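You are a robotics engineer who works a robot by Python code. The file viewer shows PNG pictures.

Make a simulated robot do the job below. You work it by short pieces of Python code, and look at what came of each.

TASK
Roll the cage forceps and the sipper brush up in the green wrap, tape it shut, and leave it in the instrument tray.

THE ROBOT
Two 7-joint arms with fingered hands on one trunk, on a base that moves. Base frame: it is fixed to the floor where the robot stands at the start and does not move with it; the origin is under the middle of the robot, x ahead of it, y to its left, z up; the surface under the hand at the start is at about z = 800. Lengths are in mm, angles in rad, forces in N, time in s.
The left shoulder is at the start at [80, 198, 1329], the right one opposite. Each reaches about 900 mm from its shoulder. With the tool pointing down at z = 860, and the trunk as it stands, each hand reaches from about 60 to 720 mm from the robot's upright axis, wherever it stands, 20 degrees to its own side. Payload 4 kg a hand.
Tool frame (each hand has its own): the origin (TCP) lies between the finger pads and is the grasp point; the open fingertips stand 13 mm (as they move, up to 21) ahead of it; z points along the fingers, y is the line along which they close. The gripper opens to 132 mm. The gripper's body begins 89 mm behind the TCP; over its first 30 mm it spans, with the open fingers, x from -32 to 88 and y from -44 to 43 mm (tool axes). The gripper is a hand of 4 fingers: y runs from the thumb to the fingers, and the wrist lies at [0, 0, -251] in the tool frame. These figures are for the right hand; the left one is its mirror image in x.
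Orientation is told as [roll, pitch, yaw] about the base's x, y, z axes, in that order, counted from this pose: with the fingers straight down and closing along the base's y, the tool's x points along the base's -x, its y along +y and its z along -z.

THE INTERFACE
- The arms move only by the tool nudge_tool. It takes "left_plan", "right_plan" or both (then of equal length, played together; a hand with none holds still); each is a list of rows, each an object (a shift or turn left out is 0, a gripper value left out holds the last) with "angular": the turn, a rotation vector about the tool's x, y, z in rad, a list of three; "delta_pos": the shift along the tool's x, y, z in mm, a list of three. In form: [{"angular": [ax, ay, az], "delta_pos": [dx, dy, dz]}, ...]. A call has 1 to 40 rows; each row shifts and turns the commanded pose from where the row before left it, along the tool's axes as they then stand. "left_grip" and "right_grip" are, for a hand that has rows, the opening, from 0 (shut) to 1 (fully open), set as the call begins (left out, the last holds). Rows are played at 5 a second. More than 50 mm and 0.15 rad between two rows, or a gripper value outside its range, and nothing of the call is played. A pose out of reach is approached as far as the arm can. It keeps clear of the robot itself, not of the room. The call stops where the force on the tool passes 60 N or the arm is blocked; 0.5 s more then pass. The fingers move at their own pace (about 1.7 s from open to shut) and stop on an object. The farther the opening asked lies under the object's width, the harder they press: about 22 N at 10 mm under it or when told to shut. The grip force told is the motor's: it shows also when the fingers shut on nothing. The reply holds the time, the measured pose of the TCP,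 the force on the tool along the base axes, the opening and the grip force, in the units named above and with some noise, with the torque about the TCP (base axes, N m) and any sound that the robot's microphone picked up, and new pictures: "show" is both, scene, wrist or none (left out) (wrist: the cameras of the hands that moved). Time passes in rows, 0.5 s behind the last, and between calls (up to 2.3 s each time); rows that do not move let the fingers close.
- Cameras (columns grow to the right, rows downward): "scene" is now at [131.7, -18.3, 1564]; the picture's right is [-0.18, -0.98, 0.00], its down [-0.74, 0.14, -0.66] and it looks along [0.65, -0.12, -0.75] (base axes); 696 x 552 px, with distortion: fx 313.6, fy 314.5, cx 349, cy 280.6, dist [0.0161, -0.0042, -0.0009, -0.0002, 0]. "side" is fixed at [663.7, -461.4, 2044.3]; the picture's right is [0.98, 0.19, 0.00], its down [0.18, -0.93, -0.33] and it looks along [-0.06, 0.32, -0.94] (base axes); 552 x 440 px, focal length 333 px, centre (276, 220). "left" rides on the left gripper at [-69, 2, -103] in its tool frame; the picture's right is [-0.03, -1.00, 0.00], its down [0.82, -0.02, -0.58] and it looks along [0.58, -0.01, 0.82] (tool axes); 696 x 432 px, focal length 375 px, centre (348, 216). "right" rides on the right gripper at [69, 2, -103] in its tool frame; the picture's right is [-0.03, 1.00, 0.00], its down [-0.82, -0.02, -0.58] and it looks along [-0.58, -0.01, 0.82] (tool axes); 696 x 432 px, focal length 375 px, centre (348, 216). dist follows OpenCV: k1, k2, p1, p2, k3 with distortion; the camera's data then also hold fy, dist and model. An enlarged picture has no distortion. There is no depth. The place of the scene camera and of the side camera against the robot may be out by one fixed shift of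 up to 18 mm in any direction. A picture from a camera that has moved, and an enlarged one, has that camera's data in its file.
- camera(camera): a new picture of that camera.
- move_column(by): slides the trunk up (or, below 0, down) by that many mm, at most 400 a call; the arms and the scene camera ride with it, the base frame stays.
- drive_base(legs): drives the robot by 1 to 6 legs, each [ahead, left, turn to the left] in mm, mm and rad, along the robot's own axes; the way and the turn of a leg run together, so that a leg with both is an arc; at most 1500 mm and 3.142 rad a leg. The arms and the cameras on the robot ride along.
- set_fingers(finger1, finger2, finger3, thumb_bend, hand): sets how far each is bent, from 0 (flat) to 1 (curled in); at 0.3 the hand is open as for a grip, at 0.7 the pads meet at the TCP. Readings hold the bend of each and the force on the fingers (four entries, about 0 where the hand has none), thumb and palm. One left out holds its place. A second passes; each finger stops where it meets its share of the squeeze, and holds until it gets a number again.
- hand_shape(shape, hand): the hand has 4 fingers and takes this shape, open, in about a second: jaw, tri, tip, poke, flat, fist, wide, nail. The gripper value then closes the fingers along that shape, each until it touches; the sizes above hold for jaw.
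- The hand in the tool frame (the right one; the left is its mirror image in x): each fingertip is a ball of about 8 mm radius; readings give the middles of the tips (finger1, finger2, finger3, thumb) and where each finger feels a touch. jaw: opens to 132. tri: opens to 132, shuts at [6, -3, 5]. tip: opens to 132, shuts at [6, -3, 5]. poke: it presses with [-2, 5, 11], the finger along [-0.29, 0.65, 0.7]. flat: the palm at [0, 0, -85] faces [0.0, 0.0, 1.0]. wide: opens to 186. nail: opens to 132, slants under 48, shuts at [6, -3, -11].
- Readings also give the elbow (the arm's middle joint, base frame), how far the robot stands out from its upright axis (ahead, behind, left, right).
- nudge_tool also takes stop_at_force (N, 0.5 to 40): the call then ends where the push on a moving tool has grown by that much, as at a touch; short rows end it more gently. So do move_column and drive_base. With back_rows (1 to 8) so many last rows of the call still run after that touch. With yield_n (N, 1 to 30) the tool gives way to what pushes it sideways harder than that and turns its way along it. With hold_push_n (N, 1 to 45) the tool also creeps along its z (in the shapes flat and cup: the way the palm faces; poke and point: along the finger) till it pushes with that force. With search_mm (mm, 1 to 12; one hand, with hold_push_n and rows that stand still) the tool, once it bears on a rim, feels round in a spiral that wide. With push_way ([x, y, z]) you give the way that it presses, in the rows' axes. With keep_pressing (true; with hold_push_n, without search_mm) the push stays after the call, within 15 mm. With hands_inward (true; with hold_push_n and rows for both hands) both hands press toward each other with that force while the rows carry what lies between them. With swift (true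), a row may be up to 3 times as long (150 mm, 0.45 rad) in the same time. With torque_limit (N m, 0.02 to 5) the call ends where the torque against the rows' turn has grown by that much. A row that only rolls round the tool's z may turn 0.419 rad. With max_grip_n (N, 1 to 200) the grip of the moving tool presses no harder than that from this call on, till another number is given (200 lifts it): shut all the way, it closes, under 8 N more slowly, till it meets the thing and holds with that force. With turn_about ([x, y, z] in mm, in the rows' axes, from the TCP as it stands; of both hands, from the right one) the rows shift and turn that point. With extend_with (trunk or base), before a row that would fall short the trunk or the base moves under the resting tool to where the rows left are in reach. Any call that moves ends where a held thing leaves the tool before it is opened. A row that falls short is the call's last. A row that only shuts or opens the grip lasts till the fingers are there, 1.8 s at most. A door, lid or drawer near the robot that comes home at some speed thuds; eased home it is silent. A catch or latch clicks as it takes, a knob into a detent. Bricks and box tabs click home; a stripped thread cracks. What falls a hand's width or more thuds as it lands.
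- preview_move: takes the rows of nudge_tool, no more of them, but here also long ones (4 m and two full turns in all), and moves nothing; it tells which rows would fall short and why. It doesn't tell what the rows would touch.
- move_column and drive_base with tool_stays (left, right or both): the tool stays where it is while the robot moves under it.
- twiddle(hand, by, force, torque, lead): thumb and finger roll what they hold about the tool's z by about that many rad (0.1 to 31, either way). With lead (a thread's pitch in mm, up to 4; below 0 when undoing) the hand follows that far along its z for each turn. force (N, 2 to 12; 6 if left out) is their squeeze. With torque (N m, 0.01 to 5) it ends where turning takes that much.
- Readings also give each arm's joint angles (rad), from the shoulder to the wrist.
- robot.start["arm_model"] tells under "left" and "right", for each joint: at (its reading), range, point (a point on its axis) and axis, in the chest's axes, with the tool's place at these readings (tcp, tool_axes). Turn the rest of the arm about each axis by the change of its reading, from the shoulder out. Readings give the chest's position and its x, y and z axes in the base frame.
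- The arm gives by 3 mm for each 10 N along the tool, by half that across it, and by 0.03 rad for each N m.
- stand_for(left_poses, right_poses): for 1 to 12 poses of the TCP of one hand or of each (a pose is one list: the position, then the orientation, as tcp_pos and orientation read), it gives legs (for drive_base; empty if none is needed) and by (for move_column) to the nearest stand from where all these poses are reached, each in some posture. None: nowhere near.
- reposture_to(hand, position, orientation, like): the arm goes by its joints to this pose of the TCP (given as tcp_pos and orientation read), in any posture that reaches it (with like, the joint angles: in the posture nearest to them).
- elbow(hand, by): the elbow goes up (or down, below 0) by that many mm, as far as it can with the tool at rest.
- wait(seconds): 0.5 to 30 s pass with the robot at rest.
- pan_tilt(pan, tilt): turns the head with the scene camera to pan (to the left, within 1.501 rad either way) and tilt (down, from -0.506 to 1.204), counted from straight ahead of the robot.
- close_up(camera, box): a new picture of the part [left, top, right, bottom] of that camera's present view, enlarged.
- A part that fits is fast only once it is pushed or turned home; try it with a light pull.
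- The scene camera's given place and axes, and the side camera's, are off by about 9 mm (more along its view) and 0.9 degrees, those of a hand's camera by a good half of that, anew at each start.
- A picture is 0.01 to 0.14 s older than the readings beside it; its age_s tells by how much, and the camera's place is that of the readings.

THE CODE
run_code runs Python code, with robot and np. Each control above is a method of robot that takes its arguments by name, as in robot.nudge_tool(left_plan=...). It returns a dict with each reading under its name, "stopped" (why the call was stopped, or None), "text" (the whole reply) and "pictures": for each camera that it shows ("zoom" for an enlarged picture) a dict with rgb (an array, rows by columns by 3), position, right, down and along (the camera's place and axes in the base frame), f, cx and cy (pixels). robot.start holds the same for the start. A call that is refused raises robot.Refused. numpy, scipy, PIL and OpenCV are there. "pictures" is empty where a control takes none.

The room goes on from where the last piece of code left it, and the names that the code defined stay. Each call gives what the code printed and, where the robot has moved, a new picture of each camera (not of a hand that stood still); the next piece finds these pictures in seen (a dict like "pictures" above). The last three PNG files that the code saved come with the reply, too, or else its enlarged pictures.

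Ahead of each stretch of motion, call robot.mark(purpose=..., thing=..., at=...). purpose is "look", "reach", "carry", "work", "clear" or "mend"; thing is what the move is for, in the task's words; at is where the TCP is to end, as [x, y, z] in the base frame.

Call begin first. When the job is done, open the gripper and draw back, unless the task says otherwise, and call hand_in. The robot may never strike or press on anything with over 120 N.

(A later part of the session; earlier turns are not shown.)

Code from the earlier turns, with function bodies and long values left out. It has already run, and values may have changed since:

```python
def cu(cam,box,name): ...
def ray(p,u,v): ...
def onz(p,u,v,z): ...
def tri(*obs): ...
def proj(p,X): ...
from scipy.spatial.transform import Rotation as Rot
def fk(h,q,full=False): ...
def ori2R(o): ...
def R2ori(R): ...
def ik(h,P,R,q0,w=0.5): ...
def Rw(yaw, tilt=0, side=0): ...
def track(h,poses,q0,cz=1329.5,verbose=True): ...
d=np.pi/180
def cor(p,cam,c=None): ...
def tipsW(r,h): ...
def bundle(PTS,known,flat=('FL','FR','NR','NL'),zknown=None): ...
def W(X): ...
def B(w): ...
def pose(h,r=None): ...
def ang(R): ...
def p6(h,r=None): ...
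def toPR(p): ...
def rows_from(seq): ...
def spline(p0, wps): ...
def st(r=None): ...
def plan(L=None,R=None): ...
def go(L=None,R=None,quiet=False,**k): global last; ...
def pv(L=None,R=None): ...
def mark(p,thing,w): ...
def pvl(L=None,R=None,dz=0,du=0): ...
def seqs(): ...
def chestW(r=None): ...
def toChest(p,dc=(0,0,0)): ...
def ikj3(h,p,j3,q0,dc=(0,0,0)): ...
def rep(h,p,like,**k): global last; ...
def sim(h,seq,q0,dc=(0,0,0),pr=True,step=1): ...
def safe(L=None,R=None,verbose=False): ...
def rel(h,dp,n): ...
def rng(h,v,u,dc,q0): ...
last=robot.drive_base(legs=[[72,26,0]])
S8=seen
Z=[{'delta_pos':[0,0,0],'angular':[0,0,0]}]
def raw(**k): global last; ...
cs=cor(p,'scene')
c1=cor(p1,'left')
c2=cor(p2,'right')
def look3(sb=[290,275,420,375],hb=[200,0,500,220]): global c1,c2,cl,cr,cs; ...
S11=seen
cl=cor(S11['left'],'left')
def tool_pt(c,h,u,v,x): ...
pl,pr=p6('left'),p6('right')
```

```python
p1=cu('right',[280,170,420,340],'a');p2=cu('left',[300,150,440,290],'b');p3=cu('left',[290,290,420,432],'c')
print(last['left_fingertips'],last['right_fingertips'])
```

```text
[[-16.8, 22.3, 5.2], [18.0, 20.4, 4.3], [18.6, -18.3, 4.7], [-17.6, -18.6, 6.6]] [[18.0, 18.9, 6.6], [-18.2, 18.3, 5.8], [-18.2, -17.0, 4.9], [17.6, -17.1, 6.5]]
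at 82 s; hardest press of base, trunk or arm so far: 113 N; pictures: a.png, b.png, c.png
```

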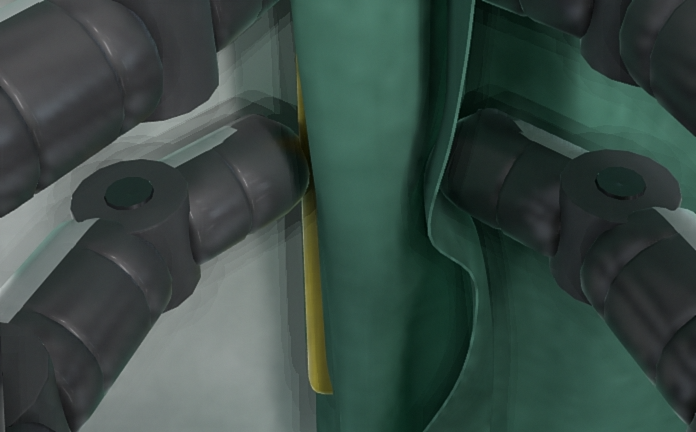

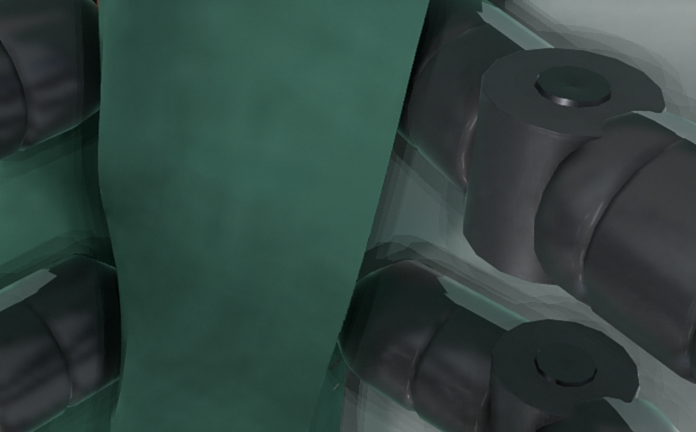

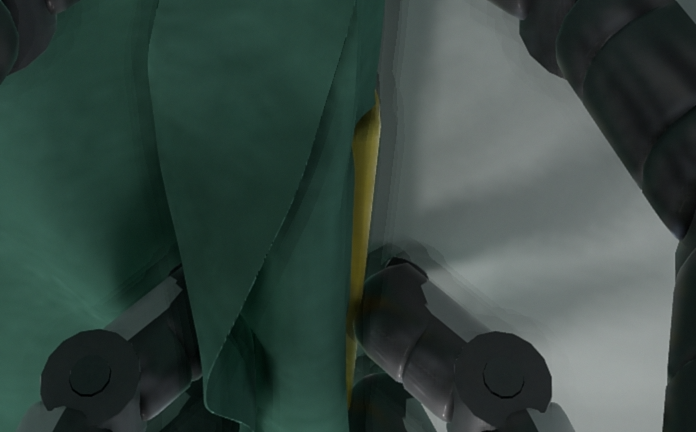

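```python
def roll_seq(p0,piv,dth,n,shift=(0,0),lift=None):
    out=[]
    for i in range(1,n+1):
        s=i/n;a=dth*s*d;Ry=Rot.from_euler('y',a).as_matrix()
        c=np.array([piv[0],p0[1],piv[1]]);P=c+Ry@(p0[:3]-c)+np.array([shift[0]*s,0,(shift[1]*s if lift is None else lift(s))])
        out.append((1,np.r_[P,p0[3],p0[4]+dth*s,p0[5]]))
    return out
pl,pr=p6('left'),p6('right')
LW=roll_seq(pl,(444.5,890.5),-60,10,lift=lambda s:min(2,10*s)+4*s*s);RW=roll_seq(pr,(444.5,890.5),-60,10,lift=lambda s:min(2,10*s)+4*s*s)
print(safe(LW,RW),LW[-1],RW[-1])
mark('work','green wrap',LW[-1][1])
if safe(LW,RW): go(LW[:6],RW[:6],max_grip_n=4.5)
LWr,RWr=LW[6:],RW[6:]
p=cu('side',[200,150,350,280],'a');p1=cu('left',[150,0,520,260],'b');p2=cu('right',[150,0,520,260],'c')
```

```text
left J3y 210 J4 minx -1 miny 165 err 0.0 end q [-0.68 -0.74  0.6   1.67  2.04  0.94  0.76]
right J3y 196 J4 minx -1 miny 162 err 0.0 end q [-0.7  -0.45  0.08  1.98  2.05  1.02  0.77]
True (1, array([450.44,  99.44, 918.38,  87.95, -60.  ,   0.06])) (1, array([448.45, -38.18, 914.34,  88.06, -60.1 ,  -0.35]))
left J3y 210 J4 minx -1 miny 165 err 0.0 end q [-0.68 -0.74  0.6   1.67  2.04  0.94  0.76]
right J3y 196 J4 minx -1 miny 162 err 0.0 end q [-0.7  -0.45  0.08  1.98  2.05  1.02  0.77]
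t 85.8 stopped None
l [457.64  99.01 911.8   87.73 -35.83   0.13] F [0.39 0.1  1.9 ] w 14.6 g 4.5 ff [0.1, 1.0, 0.0, 0.0, 0.4, 0.0]
   tips [[451.1, 117.3, 902.9], [449.1, 81.7, 901.5], [467.9, 80.4, 914.7], [468.5, 116.1, 916.4]] tz 3.2
r [455.9  -37.28 907.8   88.26 -35.76  -0.41] F [ 0.39 -0.31  0.8 ] w 12.9 g 4.5 ff [0.0, 0.7, 0.7, 0.1, 0.2, 0.1]
   tips [[448.9, -55.8, 900.2], [448.9, -19.0, 900.9], [466.6, -19.0, 911.9], [464.8, -55.8, 910.4]] tz 2.4
["left joints allow a turn about the tool's z of: [3.316, -2.967]", "right joints allow a turn about the tool's z of: [2.793, -3.142]", 'hardest press of base, trunk or arm so far: 113 N', 'stops so far: 3']
at 87 s; hardest press of base, trunk or arm so far: 113 N; pictures: scene, right, left, side, a.png, b.png, c.png
```

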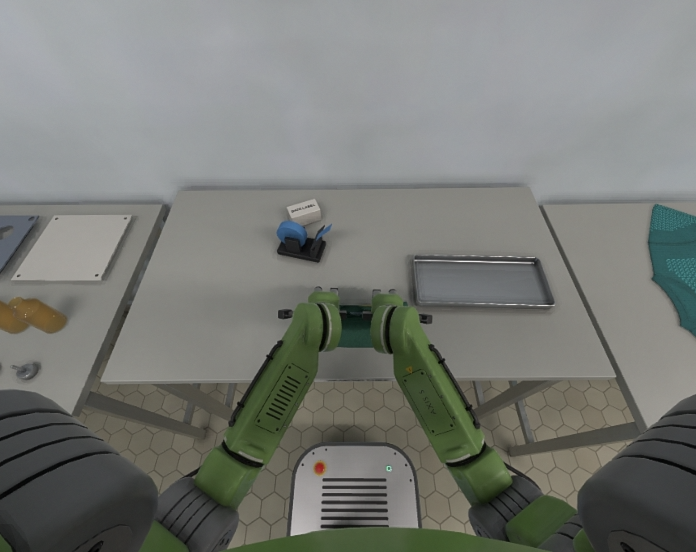

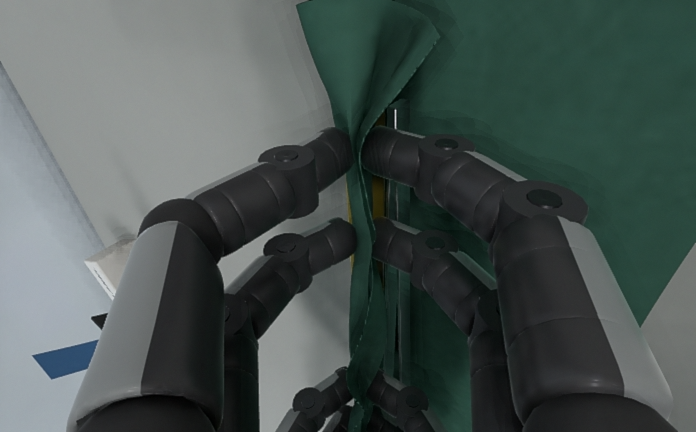

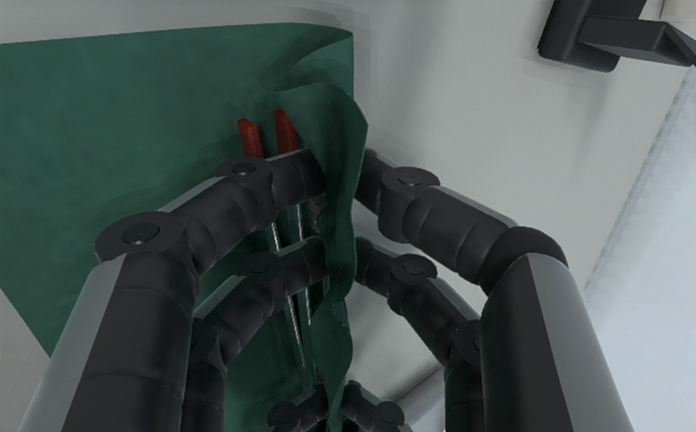

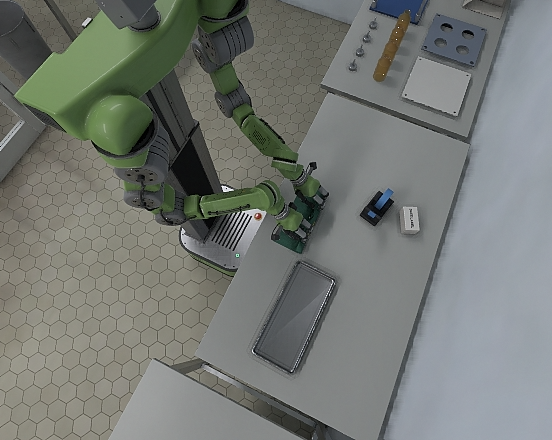

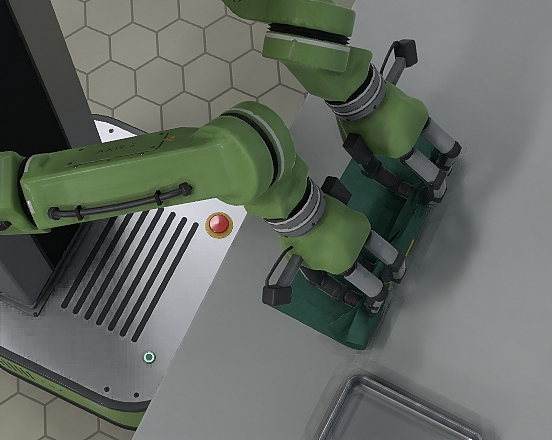

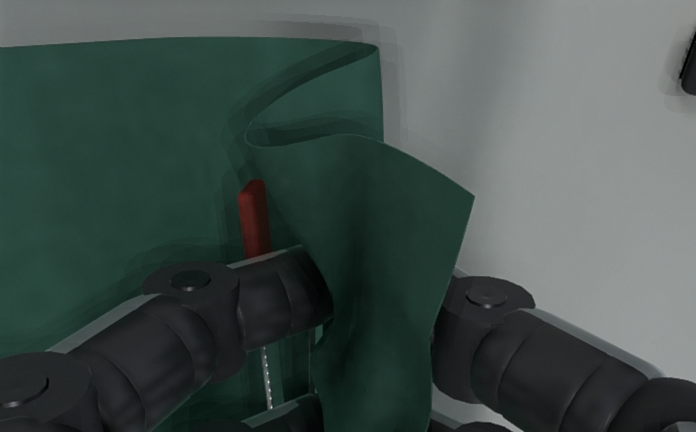

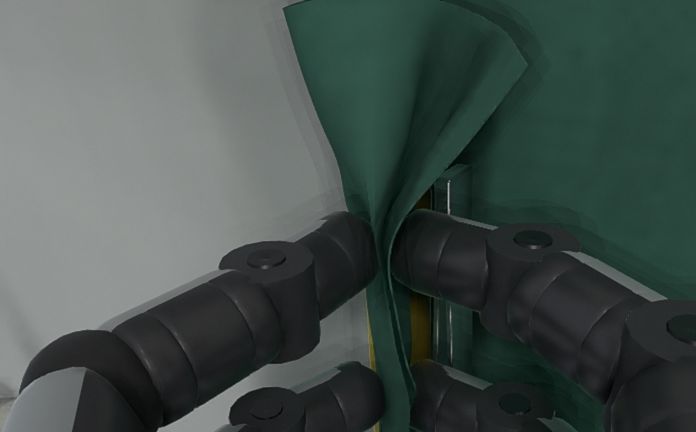

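```python
S12=seen;cr=cor(S12['right'],'right');cl=cor(S12['left'],'left')
print('forceps tips',W(onz(cl,243,120,891)),W(onz(cl,280,111,891)),'end',W(onz(cr,397,108,891)),'handle near',W(onz(cr,385,118,892)),'handle far',W(onz(cr,348,200,888)))
p1=cu('right',[290,80,470,330],'a');p2=cu('left',[220,80,420,400],'b');p3=cu('side',[275,205,330,255],'c')
```

```text
forceps tips [439.4  135.07 891.  ] [451.66 135.01 891.  ] end [448.49 -69.42 891.  ] handle near [452.39 -65.7  892.  ] handle far [473.49 -23.54 888.  ]
at 87 s; hardest press of base, trunk or arm so far: 113 N; pictures: a.png, b.png, c.png
```

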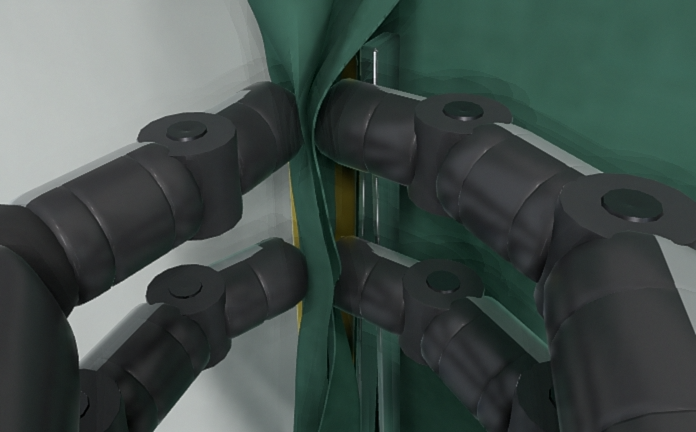

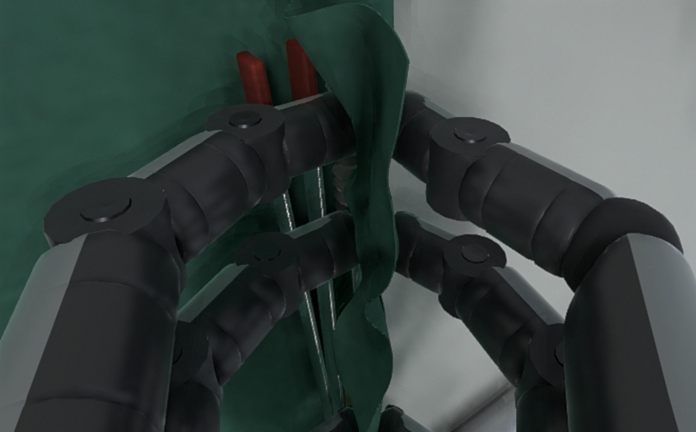

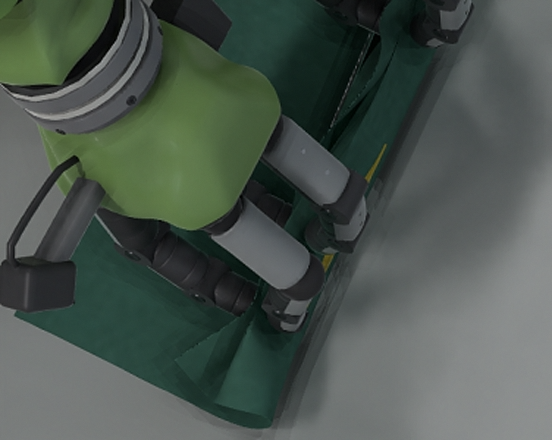

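```python
pl,pr=p6('left'),p6('right')
mark('work','green wrap',[392,97,922])
go([(2,[447,99,912,88,-38,0])],[(2,[446,-37,910,88,-38,0])],quiet=True)
LW=[(1,[443,99,917,88,-38,0]),(4,[415,98,917,89,-24,0]),(4,[392,97,922,90,0,0])]
RW=[(1,[442,-37,916,88,-38,0]),(4,[415,-38,917,89,-24,0]),(4,[392,-40,922,90,0,0])]
if safe(LW,RW): go(LW,RW,left_grip=0.17,right_grip=0.17,max_grip_n=14)
look3(hb=[180,0,696,320])
```

```text
left J3y 232 J4 minx 28 miny 183 err 0.0 end q [-0.38 -0.57  1.22  1.16  2.31  2.29 -0.45]
right J3y 214 J4 minx 34 miny 178 err 0.0 end q [-0.38 -0.28  0.67  1.59  2.06  2.62 -0.7 ]
t 90.8 stopped None
l [393.63  97.14 921.6   90.07   0.06  -0.  ] F [-0.17  0.26 -0.1 ] w 22.4 g 0.0 ff [0.0, 0.0, 0.1, 0.0, 0.1, 0.0]
   tips [[374.7, 115.9, 917.1], [374.7, 79.8, 916.4], [412.6, 79.5, 916.0], [412.6, 115.2, 917.0]] tz 5.0
r [391.69 -39.2  921.5   89.84  -0.34   0.11] F [-0.27  0.24  0.1 ] w 21.4 g 0.2 ff [0.1, 0.1, 0.0, 0.0, 0.0, 0.0]
   tips [[372.6, -57.1, 917.1], [372.9, -21.5, 916.5], [411.8, -21.4, 916.4], [410.1, -57.7, 915.5]] tz 5.1
["left joints allow a turn about the tool's z of: [2.618, -3.84]", "right joints allow a turn about the tool's z of: [3.84, -2.618]", 'hardest press of base, trunk or arm so far: 113 N', 'stops so far: 3']
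at 91 s; hardest press of base, trunk or arm so far: 113 N; pictures: scene, right, left, side, a.png, b.png, c.png
```

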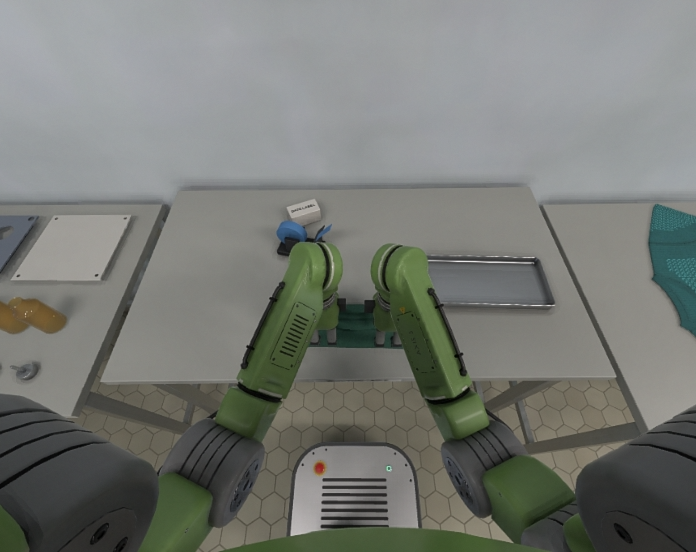

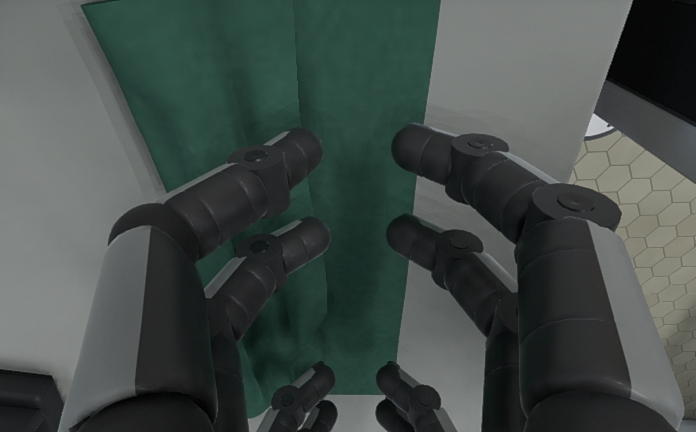

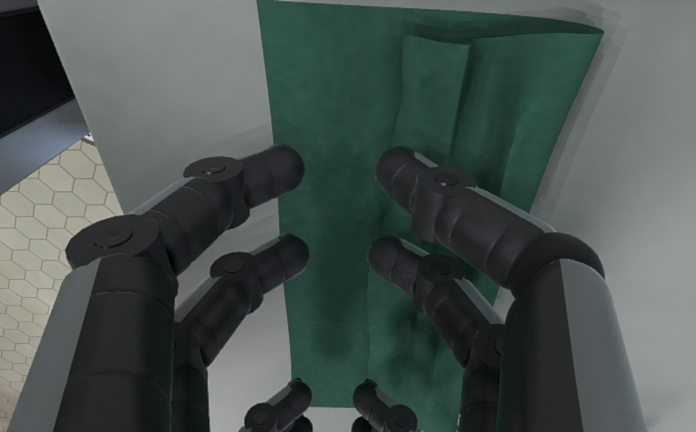

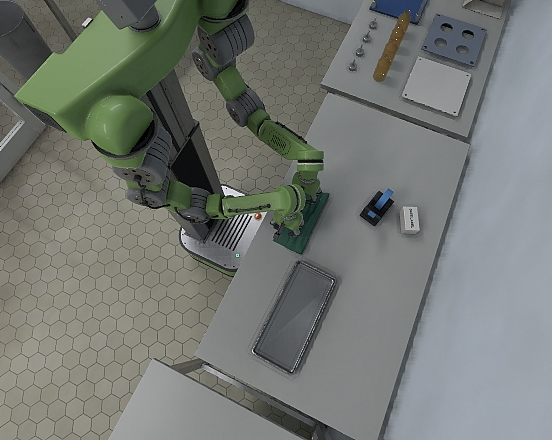

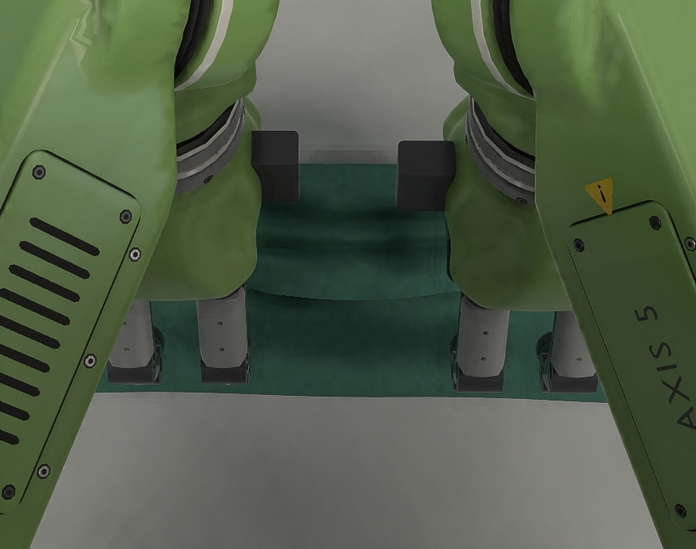

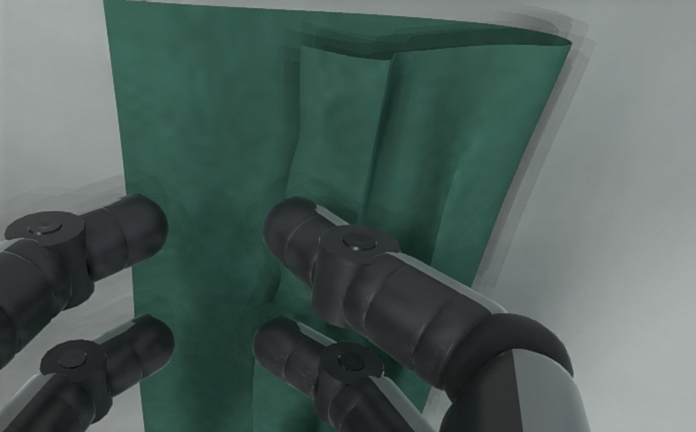

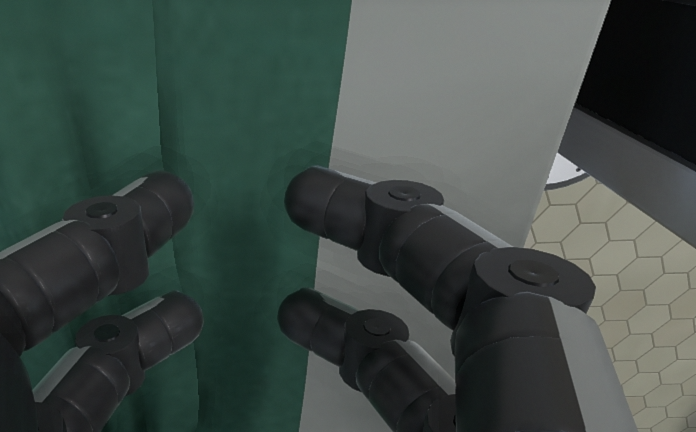

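```python
S13=seen;cr=cor(S13['right'],'right');cl=cor(S13['left'],'left')
f=lambda c,L,z:[W(onz(c,*uv,z)).round(0)[:2].tolist() for uv in L]
print('near edge L',f(c1,[(104,0),(116,100),(126,190),(135,310),(145,430)],881.5))
print('near edge R',f(c2,[(351,0),(331,165),(315,285),(299,430)],881.5),f(cr,[(397,394)],881.5))
print('flap edge L',f(c1,[(301,46),(299,130),(286,195),(268,305),(252,400)],883))
print('flap edge R',f(c2,[(152,0),(160,150),(178,280),(199,420)],883))
print('rear L',f(c1,[(572,42),(520,165),(478,285),(425,410)],886),'rear R',f(cr,[(81,4),(125,105),(165,190),(200,280)],886))
print('ridges L',f(c1,[(392,58),(370,195),(457,172),(437,255)],891))
print('dispenser corner',W(onz(cor(S8['left'],'left'),543,105,890)),W(onz(cor(S8['left'],'left'),600,0,890)))
print('table edge',f(cr,[(630,0),(575,170)],880.5))
```

```text
near edge L [[365.0, 161.0], [365.0, 137.0], [366.0, 111.0], [365.0, 65.0], [363.0, 0.0]]
near edge R [[361.0, -96.0], [362.0, -52.0], [363.0, -6.0], [364.0, 75.0]] [[363.0, 164.0]]
flap edge L [[414.0, 152.0], [415.0, 131.0], [414.0, 111.0], [411.0, 70.0], [408.0, 21.0]]
flap edge R [[411.0, -97.0], [413.0, -58.0], [412.0, -11.0], [409.0, 65.0]]
rear L [[480.0, 155.0], [479.0, 123.0], [480.0, 82.0], [478.0, 20.0]] rear R [[482.0, -98.0], [481.0, -64.0], [478.0, -24.0], [477.0, 34.0]]
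ridges L [[435.0, 151.0], [436.0, 115.0], [459.0, 123.0], [460.0, 96.0]]
dispenser corner [603.14 132.19 890.  ] [610.83 169.32 890.  ]
table edge [[296.0, -94.0], [293.0, -27.0]]
at 91 s; hardest press of base, trunk or arm so far: 113 N; pictures: none, as the robot has not moved
```

```python
mark('reach','green wrap',[387,100,895])
go([(3,[387.5,100,901,90,0,0])],[(3,[385,-36,901,90,0,0])],left_grip=0.145,right_grip=0.14)
pl,pr=p6('left'),p6('right')
go(rel('left',np.array([387.5,100,892,90,0,0])-pl,6),rel('right',np.array([385,-36,892,90,0,0])-pr,6),stop_at_force=1.5)
```

```text
t 91.8 stopped None
l [386.66 100.07 900.5   90.07   0.06  -0.  ] F [-0.03  0.1   0.6 ] w 19.9 g 0.0 ff [0.0, 0.0, 0.0, 0.0, 0.0, 0.0]
   tips [[367.7, 118.1, 895.7], [368.3, 81.9, 895.4], [404.5, 82.7, 895.3], [404.4, 117.7, 895.2]] tz 5.1
r [384.43 -35.93 900.9   90.01   0.11   0.11] F [-0.65 -0.27 -0.2 ] w 18.7 g 0.0 ff [0.1, 0.1, 0.1, 0.0, 0.0, 0.1]
   tips [[367.4, -54.0, 895.8], [367.8, -18.0, 895.6], [401.8, -18.7, 895.8], [400.6, -54.6, 895.9]] tz 5.1
["left joints allow a turn about the tool's z of: [2.618, -3.665]", "right joints allow a turn about the tool's z of: [3.665, -2.618]", 'hardest press of base, trunk or arm so far: 113 N', 'stops so far: 3']
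t 93.5 stopped stopped in row 6 (left hand): the force on the tool changed by as much as was asked; the commanded pose now lies on the row's line, as far along as the tool got
l [387.7  100.44 895.6   90.07   0.06  -0.  ] F [ 0.22 -0.46  2.1 ] w 19.9 g 0.0 ff [0.0, 0.0, 0.1, 0.0, 0.0, 0.1]
   tips [[368.8, 118.5, 890.8], [369.3, 82.3, 890.5], [405.5, 83.1, 890.4], [405.5, 118.1, 890.3]] tz 5.1
r [385.58 -36.77 894.7   90.01   0.11   0.11] F [-0.15  0.17 -0.8 ] w 18.8 g 0.1 ff [0.0, 0.0, 0.0, 0.0, 0.1, 0.0]
   tips [[368.6, -54.9, 889.6], [369.0, -18.9, 889.4], [403.0, -19.6, 889.6], [401.8, -55.5, 889.7]] tz 5.1
["left joints allow a turn about the tool's z of: [2.793, -3.665]", "right joints allow a turn about the tool's z of: [3.665, -2.618]", 'hardest press of base, trunk or arm so far: 113 N', 'stops so far: 3', "stopped in row 6 (left hand): the force on the tool changed by as much as was asked; the commanded pose now lies on the row's line, as far along as the tool got"]
at 94 s; hardest press of base, trunk or arm so far: 113 N; pictures: scene, right, left, side
```

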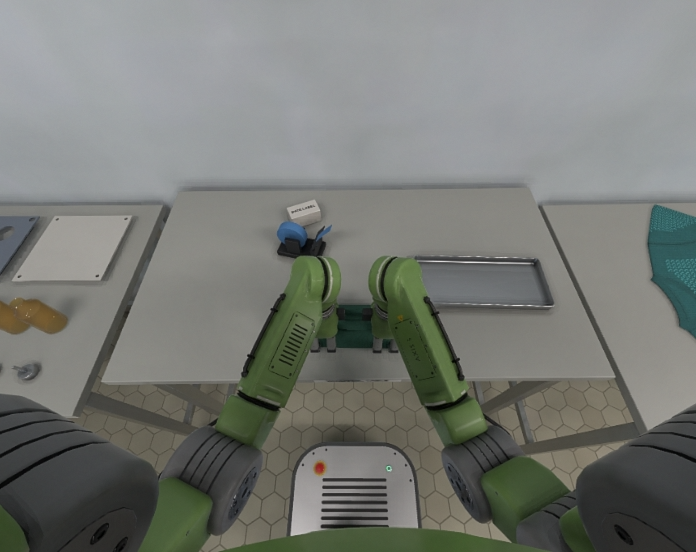

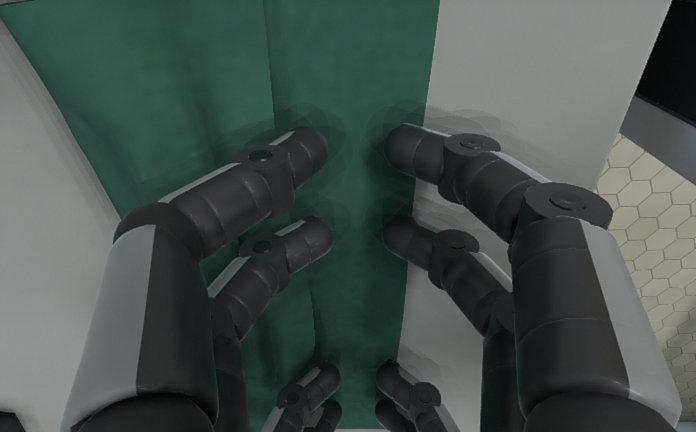

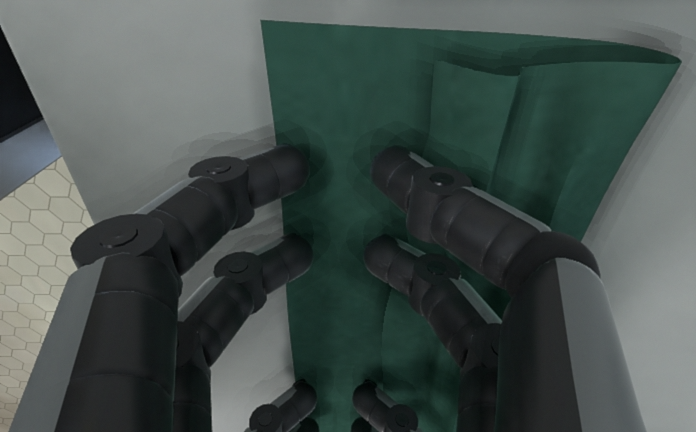

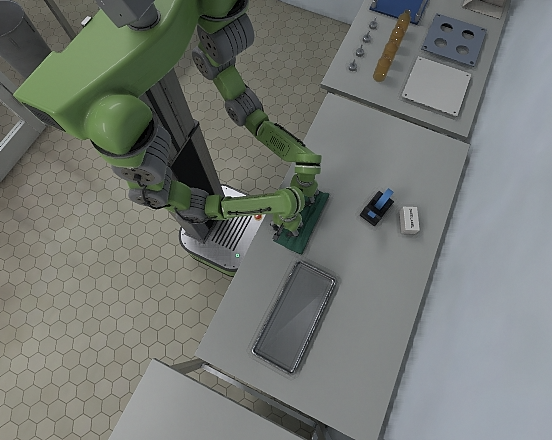

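```python
go(R=rel('right',[-1,0,-3,0,0,0],3),stop_at_force=1.5)
mark('work','green wrap',[392,100,910])
raw(left_plan=[{'delta_pos':[0,0,0.6],'angular':[0,0,0]}]+Z*3,right_plan=[{'delta_pos':[0,0,1.0],'angular':[0,0,0]}]+Z*3,left_grip=0,right_grip=0,hold_push_n=3,max_grip_n=14)
pl,pr=p6('left'),p6('right')
go([(3,pl+[4,0,17,0,0,0])],[(3,pr+[5,0,17,0,0,0])])
```

```text
t 94.6 stopped stopped in row 3 (right hand): the force on the tool changed by as much as was asked; the commanded pose now lies on the row's line, as far along as the tool got
l [387.48 100.49 895.5   90.07   0.06  -0.  ] F [-0.84 -0.74  1.4 ] w 20.2 g 0.2 ff [0.1, 0.0, 0.1, 0.0, 0.0, 0.1]
   tips [[368.6, 118.6, 890.7], [369.1, 82.4, 890.4], [405.1, 82.4, 890.3], [405.3, 118.1, 890.2]] tz 5.1
r [385.36 -36.72 894.7   90.01   0.11   0.11] F [-0.49  0.7   0.3 ] w 18.8 g 0.0 ff [0.1, 0.0, 0.0, 0.1, 0.1, 0.1]
   tips [[368.3, -54.8, 889.6], [368.7, -18.8, 889.4], [402.7, -19.5, 889.6], [401.6, -55.4, 889.7]] tz 5.1
["right joints allow a turn about the tool's z of: [3.665, -2.618]", 'hardest press of base, trunk or arm so far: 113 N', 'stops so far: 3', "stopped in row 3 (right hand): the force on the tool changed by as much as was asked; the commanded pose now lies on the row's line, as far along as the tool got"]
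t 95.9 stopped None
l [388.67 100.7  895.5   90.07  -0.06   0.  ] F [-0.74  0.84  6.2 ] w 0.0 g 2.0 ff [0.1, 0.1, 0.0, 0.1, 0.1, 0.1]
   tips [[376.2, 118.5, 890.5], [381.5, 82.5, 888.8], [397.2, 82.1, 889.3], [398.7, 119.1, 889.7]] tz 5.9
r [386.19 -37.12 895.9   90.01  -0.06   0.11] F [0.39 0.1  5.8 ] w 0.2 g 0.0 ff [0.0, 0.0, 0.0, 0.1, 0.1, 0.1]
   tips [[377.5, -54.2, 890.4], [378.0, -18.8, 889.8], [393.4, -19.8, 889.1], [392.7, -55.9, 890.5]] tz 5.9
["left joints allow a turn about the tool's z of: [2.793, -3.665]", "right joints allow a turn about the tool's z of: [3.665, -2.618]", 'hardest press of base, trunk or arm so far: 113 N', 'stops so far: 3']
t 97.1 stopped None
l [389.87 101.63 910.8   90.07   0.06  -0.  ] F [ 0.25 -0.56 -0.4 ] w 0.0 g 13.8 ff [0.0, 0.1, 0.1, 0.0, 0.1, 0.1]
   tips [[380.7, 119.2, 907.1], [384.6, 83.0, 905.8], [393.9, 84.1, 906.5], [395.7, 119.9, 906.2]] tz 4.4
r [392.98 -37.41 910.6   89.96  -0.23  -0.17] F [-0.23 -1.09 -1.3 ] w 0.2 g 13.9 ff [0.0, 0.0, 0.0, 0.0, 0.0, 0.0]
   tips [[386.9, -55.4, 906.8], [388.8, -20.3, 905.8], [397.4, -19.6, 906.9], [395.7, -55.1, 906.2]] tz 4.2
["left joints allow a turn about the tool's z of: [2.618, -3.665]", "right joints allow a turn about the tool's z of: [3.84, -2.618]", 'hardest press of base, trunk or arm so far: 113 N', 'stops so far: 3']
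at 97 s; hardest press of base, trunk or arm so far: 113 N; pictures: scene, right, left, side
```

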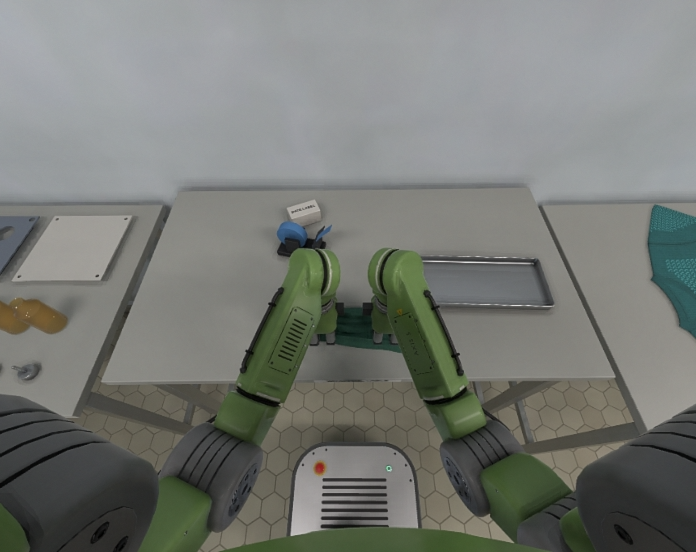

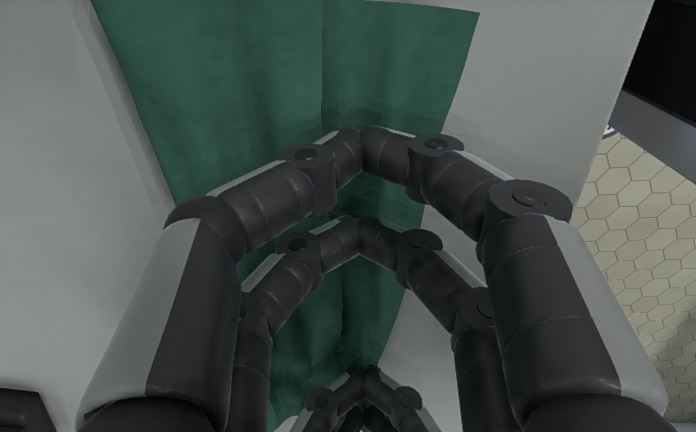

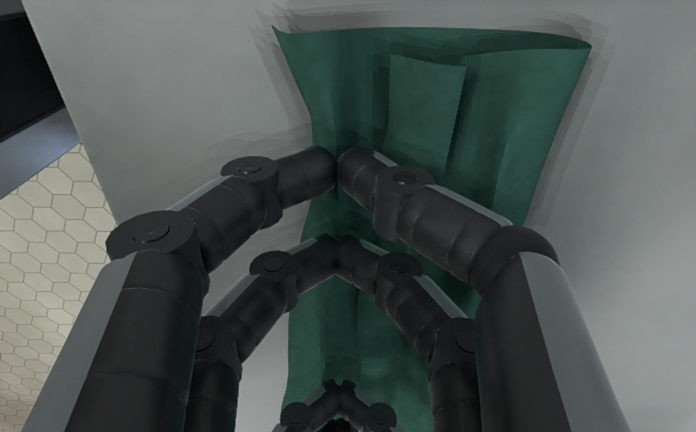

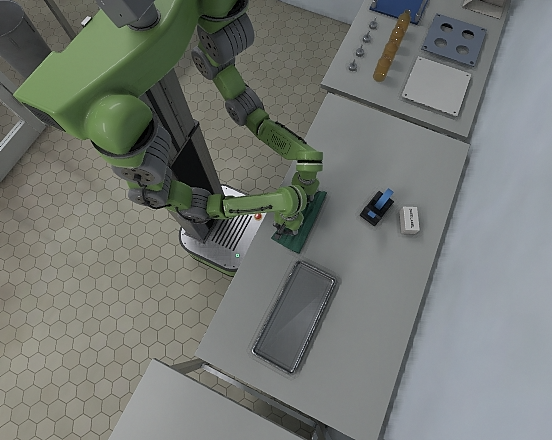

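```python
S14=seen;cr=cor(S14['right'],'right');cl=cor(S14['left'],'left')
print('near edge R',f(cr,[(479,13),(465,72),(451,130),(425,210),(405,290),(385,355)],881.5))
print('flap edge R',f(cr,[(324,2),(322,60),(323,120),(341,270),(342,340)],883))
print('rear R',f(cr,[(92,0),(135,105),(175,200)],886),'rear L',f(cl,[(591,46),(555,140),(525,220)],886))
print('flap edge L',f(cl,[(391,55),(389,140)],883))
p1=cu('right',[250,0,520,200],'a');p2=cu('left',[240,0,480,200],'b');p3=cu('scene',[300,295,410,365],'c')
```

```text
near edge R [[350.0, -92.0], [352.0, -73.0], [354.0, -51.0], [360.0, -14.0], [366.0, 38.0], [375.0, 96.0]]
flap edge R [[400.0, -96.0], [402.0, -79.0], [403.0, -57.0], [400.0, 21.0], [401.0, 78.0]]
rear R [[472.0, -99.0], [470.0, -66.0], [468.0, -25.0]] rear L [[469.0, 157.0], [469.0, 125.0], [469.0, 89.0]]
flap edge L [[408.0, 152.0], [410.0, 122.0]]
at 101 s; hardest press of base, trunk or arm so far: 113 N; pictures: a.png, b.png, c.png
```

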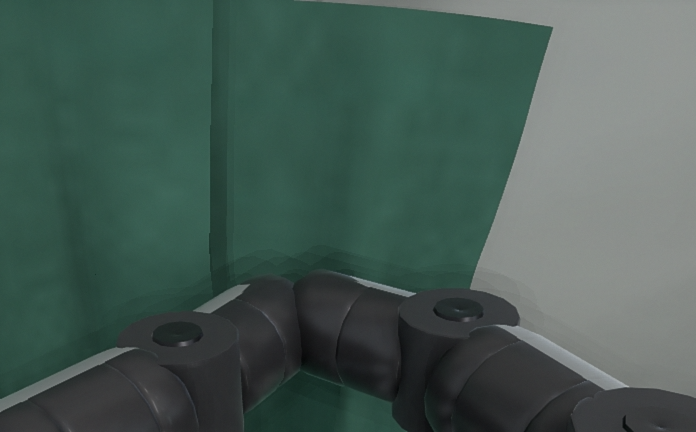

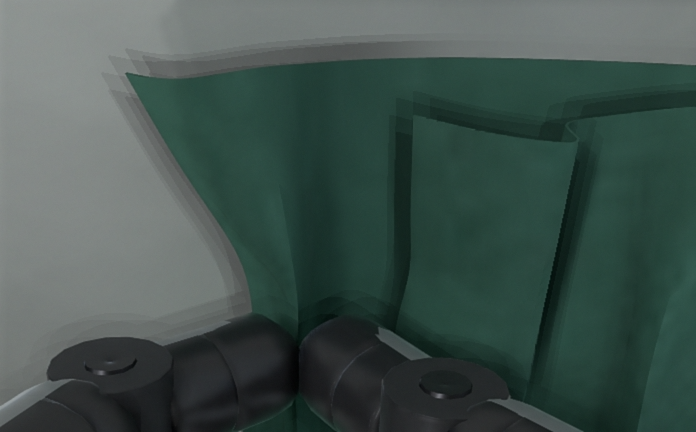

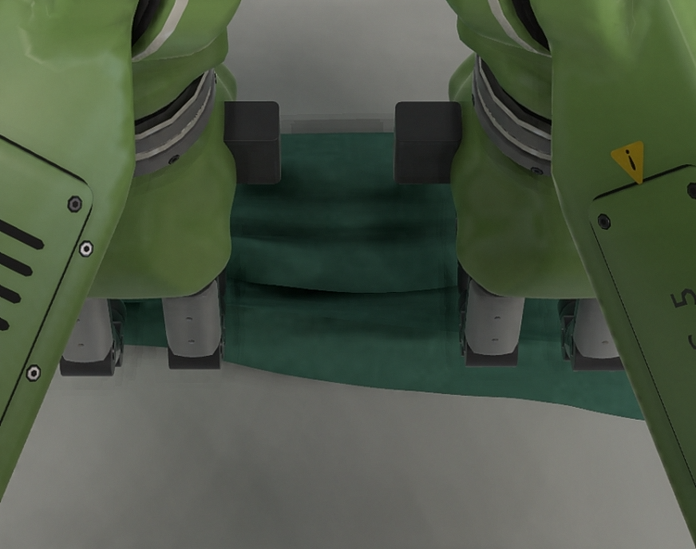

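```python
mark('mend','green wrap',[382,-36,894])
go(R=[(3,[382,-37,899.5,88,0,0])],right_grip=0.18,quiet=True)
go(R=rel('right',[0,0,-7.5,0,0,0],5),stop_at_force=3)
raw(right_plan=[{'delta_pos':[0,0,1.2],'angular':[0,0,0]}]+Z*6,right_grip=0,hold_push_n=5,max_grip_n=14)
p1=cu('right',[220,0,500,280],'a')
```

```text
t 103.4 stopped stopped in row 5 (right hand): the force on the tool changed by as much as was asked; the commanded pose now lies on the row's line, as far along as the tool got
l [389.99 101.56 910.7   90.07   0.06  -0.  ] F [ 0.   -0.41  0.2 ] w 0.0 g 13.8 ff [0.0, 0.0, 0.0, 0.0, 0.0, 0.1]
   tips [[380.9, 119.2, 907.0], [384.7, 83.0, 905.7], [394.0, 84.1, 906.4], [395.9, 119.9, 906.1]] tz 4.4
r [379.79 -36.   896.    88.18   0.12  -0.05] F [-0.61  0.36  1.1 ] w 22.9 g 0.2 ff [0.0, 0.1, 0.0, 0.0, 0.2, 0.2]
   tips [[359.2, -53.5, 891.3], [360.1, -17.6, 890.9], [400.6, -19.0, 890.6], [400.0, -54.7, 890.9]] tz 5.1
["right joints allow a turn about the tool's z of: [3.665, -2.618]", 'hardest press of base, trunk or arm so far: 113 N', 'stops so far: 3', "stopped in row 5 (right hand): the force on the tool changed by as much as was asked; the commanded pose now lies on the row's line, as far along as the tool got"]
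t 105.3 stopped None
l [389.9  101.54 910.7   90.07   0.06  -0.  ] F [ 0.43  0.32 -0.1 ] w 0.0 g 14.0 ff [0.1, 0.0, 0.1, 0.0, 0.0, 0.1]
   tips [[380.8, 119.1, 907.0], [384.6, 82.9, 905.7], [393.9, 84.0, 906.4], [395.8, 119.8, 906.1]] tz 4.4
r [381.36 -36.84 895.8   88.06  -0.12   0.05] F [-0.12 -0.34  6.2 ] w 0.0 g 13.8 ff [0.1, 0.0, 0.1, 0.0, 0.0, 0.0]
   tips [[372.5, -54.6, 890.0], [375.0, -18.7, 890.0], [390.0, -19.3, 889.9], [387.3, -55.1, 889.2]] tz 6.0
["right joints allow a turn about the tool's z of: [3.665, -2.618]", 'hardest press of base, trunk or arm so far: 113 N', 'stops so far: 3']
at 106 s; hardest press of base, trunk or arm so far: 113 N; pictures: scene, right, side, a.png
```

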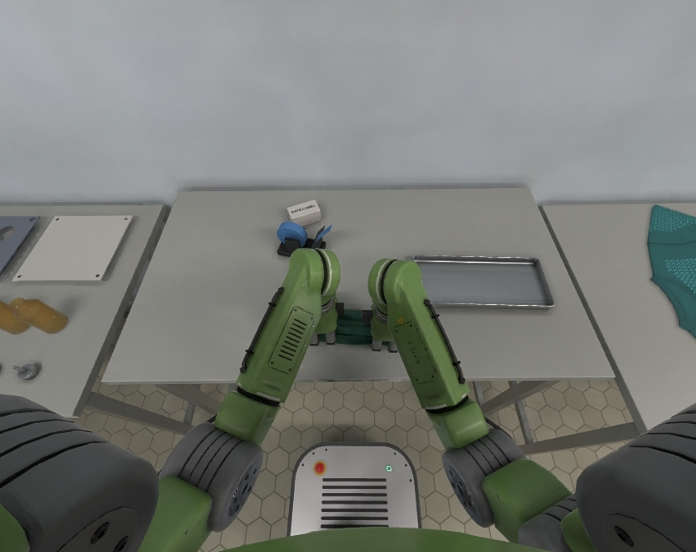

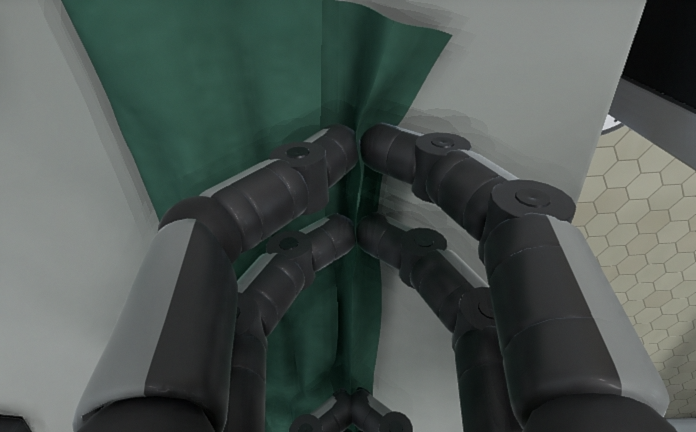

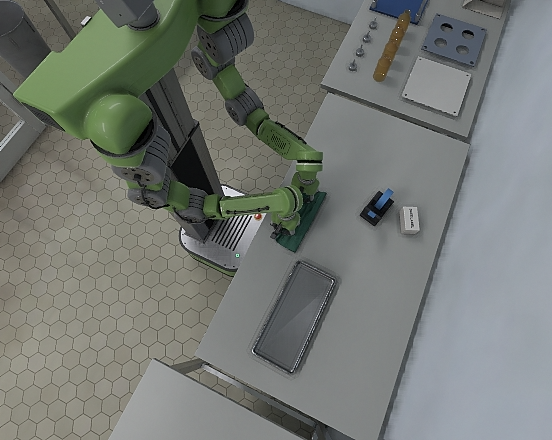

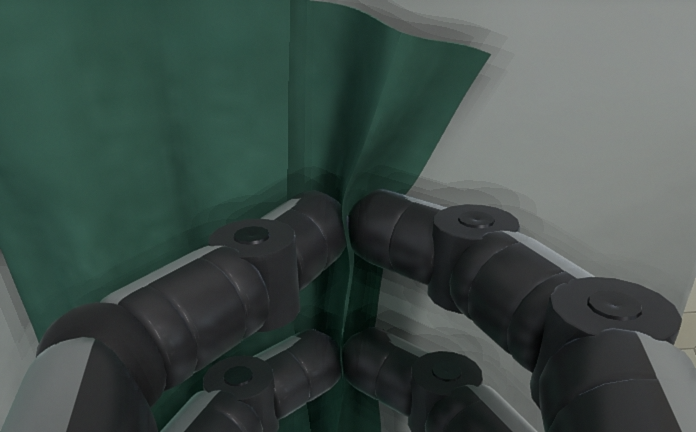

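```python
mark('work','green wrap',[500,100,912])
LW=[(3,[400,101,918,89,0,0]),(4,[445,101,920,87,-5,0]),(5,[500,100,913,86,-15,0])]
RW=[(3,[390,-36,916,88,0,0]),(4,[431,-35,920,86,-5,0]),(5,[485,-35,913,86,-15,0])]
if safe(LW,RW): go(LW,RW)
look3(sb=[290,255,420,360],hb=[60,0,636,300])
```

```text
left J3y 216 J4 minx 111 miny 172 err 0.0 end q [-0.34 -0.33  1.    1.12  2.45  1.89 -0.35]
right J3y 201 J4 minx 111 miny 170 err 0.0 end q [-0.36 -0.06  0.38  1.64  2.32  2.12 -0.32]
t 109.9 stopped None
l [501.13  97.57 913.8   86.15 -15.16   0.03] F [-0.54  0.89  0.9 ] w 0.0 g 14.5 ff [0.0, 0.0, 0.1, 0.0, 0.1, 0.0]
   tips [[494.5, 115.7, 908.2], [496.1, 79.4, 907.3], [505.0, 79.8, 910.4], [509.2, 115.4, 911.2]] tz 4.4
r [482.52 -33.93 912.2   86.06 -14.77   0.15] F [-0.29 -0.08  0.2 ] w 0.0 g 13.9 ff [0.0, 0.1, 0.0, 0.0, 0.0, 0.0]
   tips [[475.2, -51.2, 904.4], [479.4, -14.7, 905.0], [492.9, -16.7, 908.9], [489.3, -52.4, 907.1]] tz 6.1
["left joints allow a turn about the tool's z of: [2.793, -3.491]", "right joints allow a turn about the tool's z of: [3.316, -2.793]", 'hardest press of base, trunk or arm so far: 113 N', 'stops so far: 3']
at 111 s; hardest press of base, trunk or arm so far: 113 N; pictures: scene, right, left, side, a.png, b.png, c.png
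```

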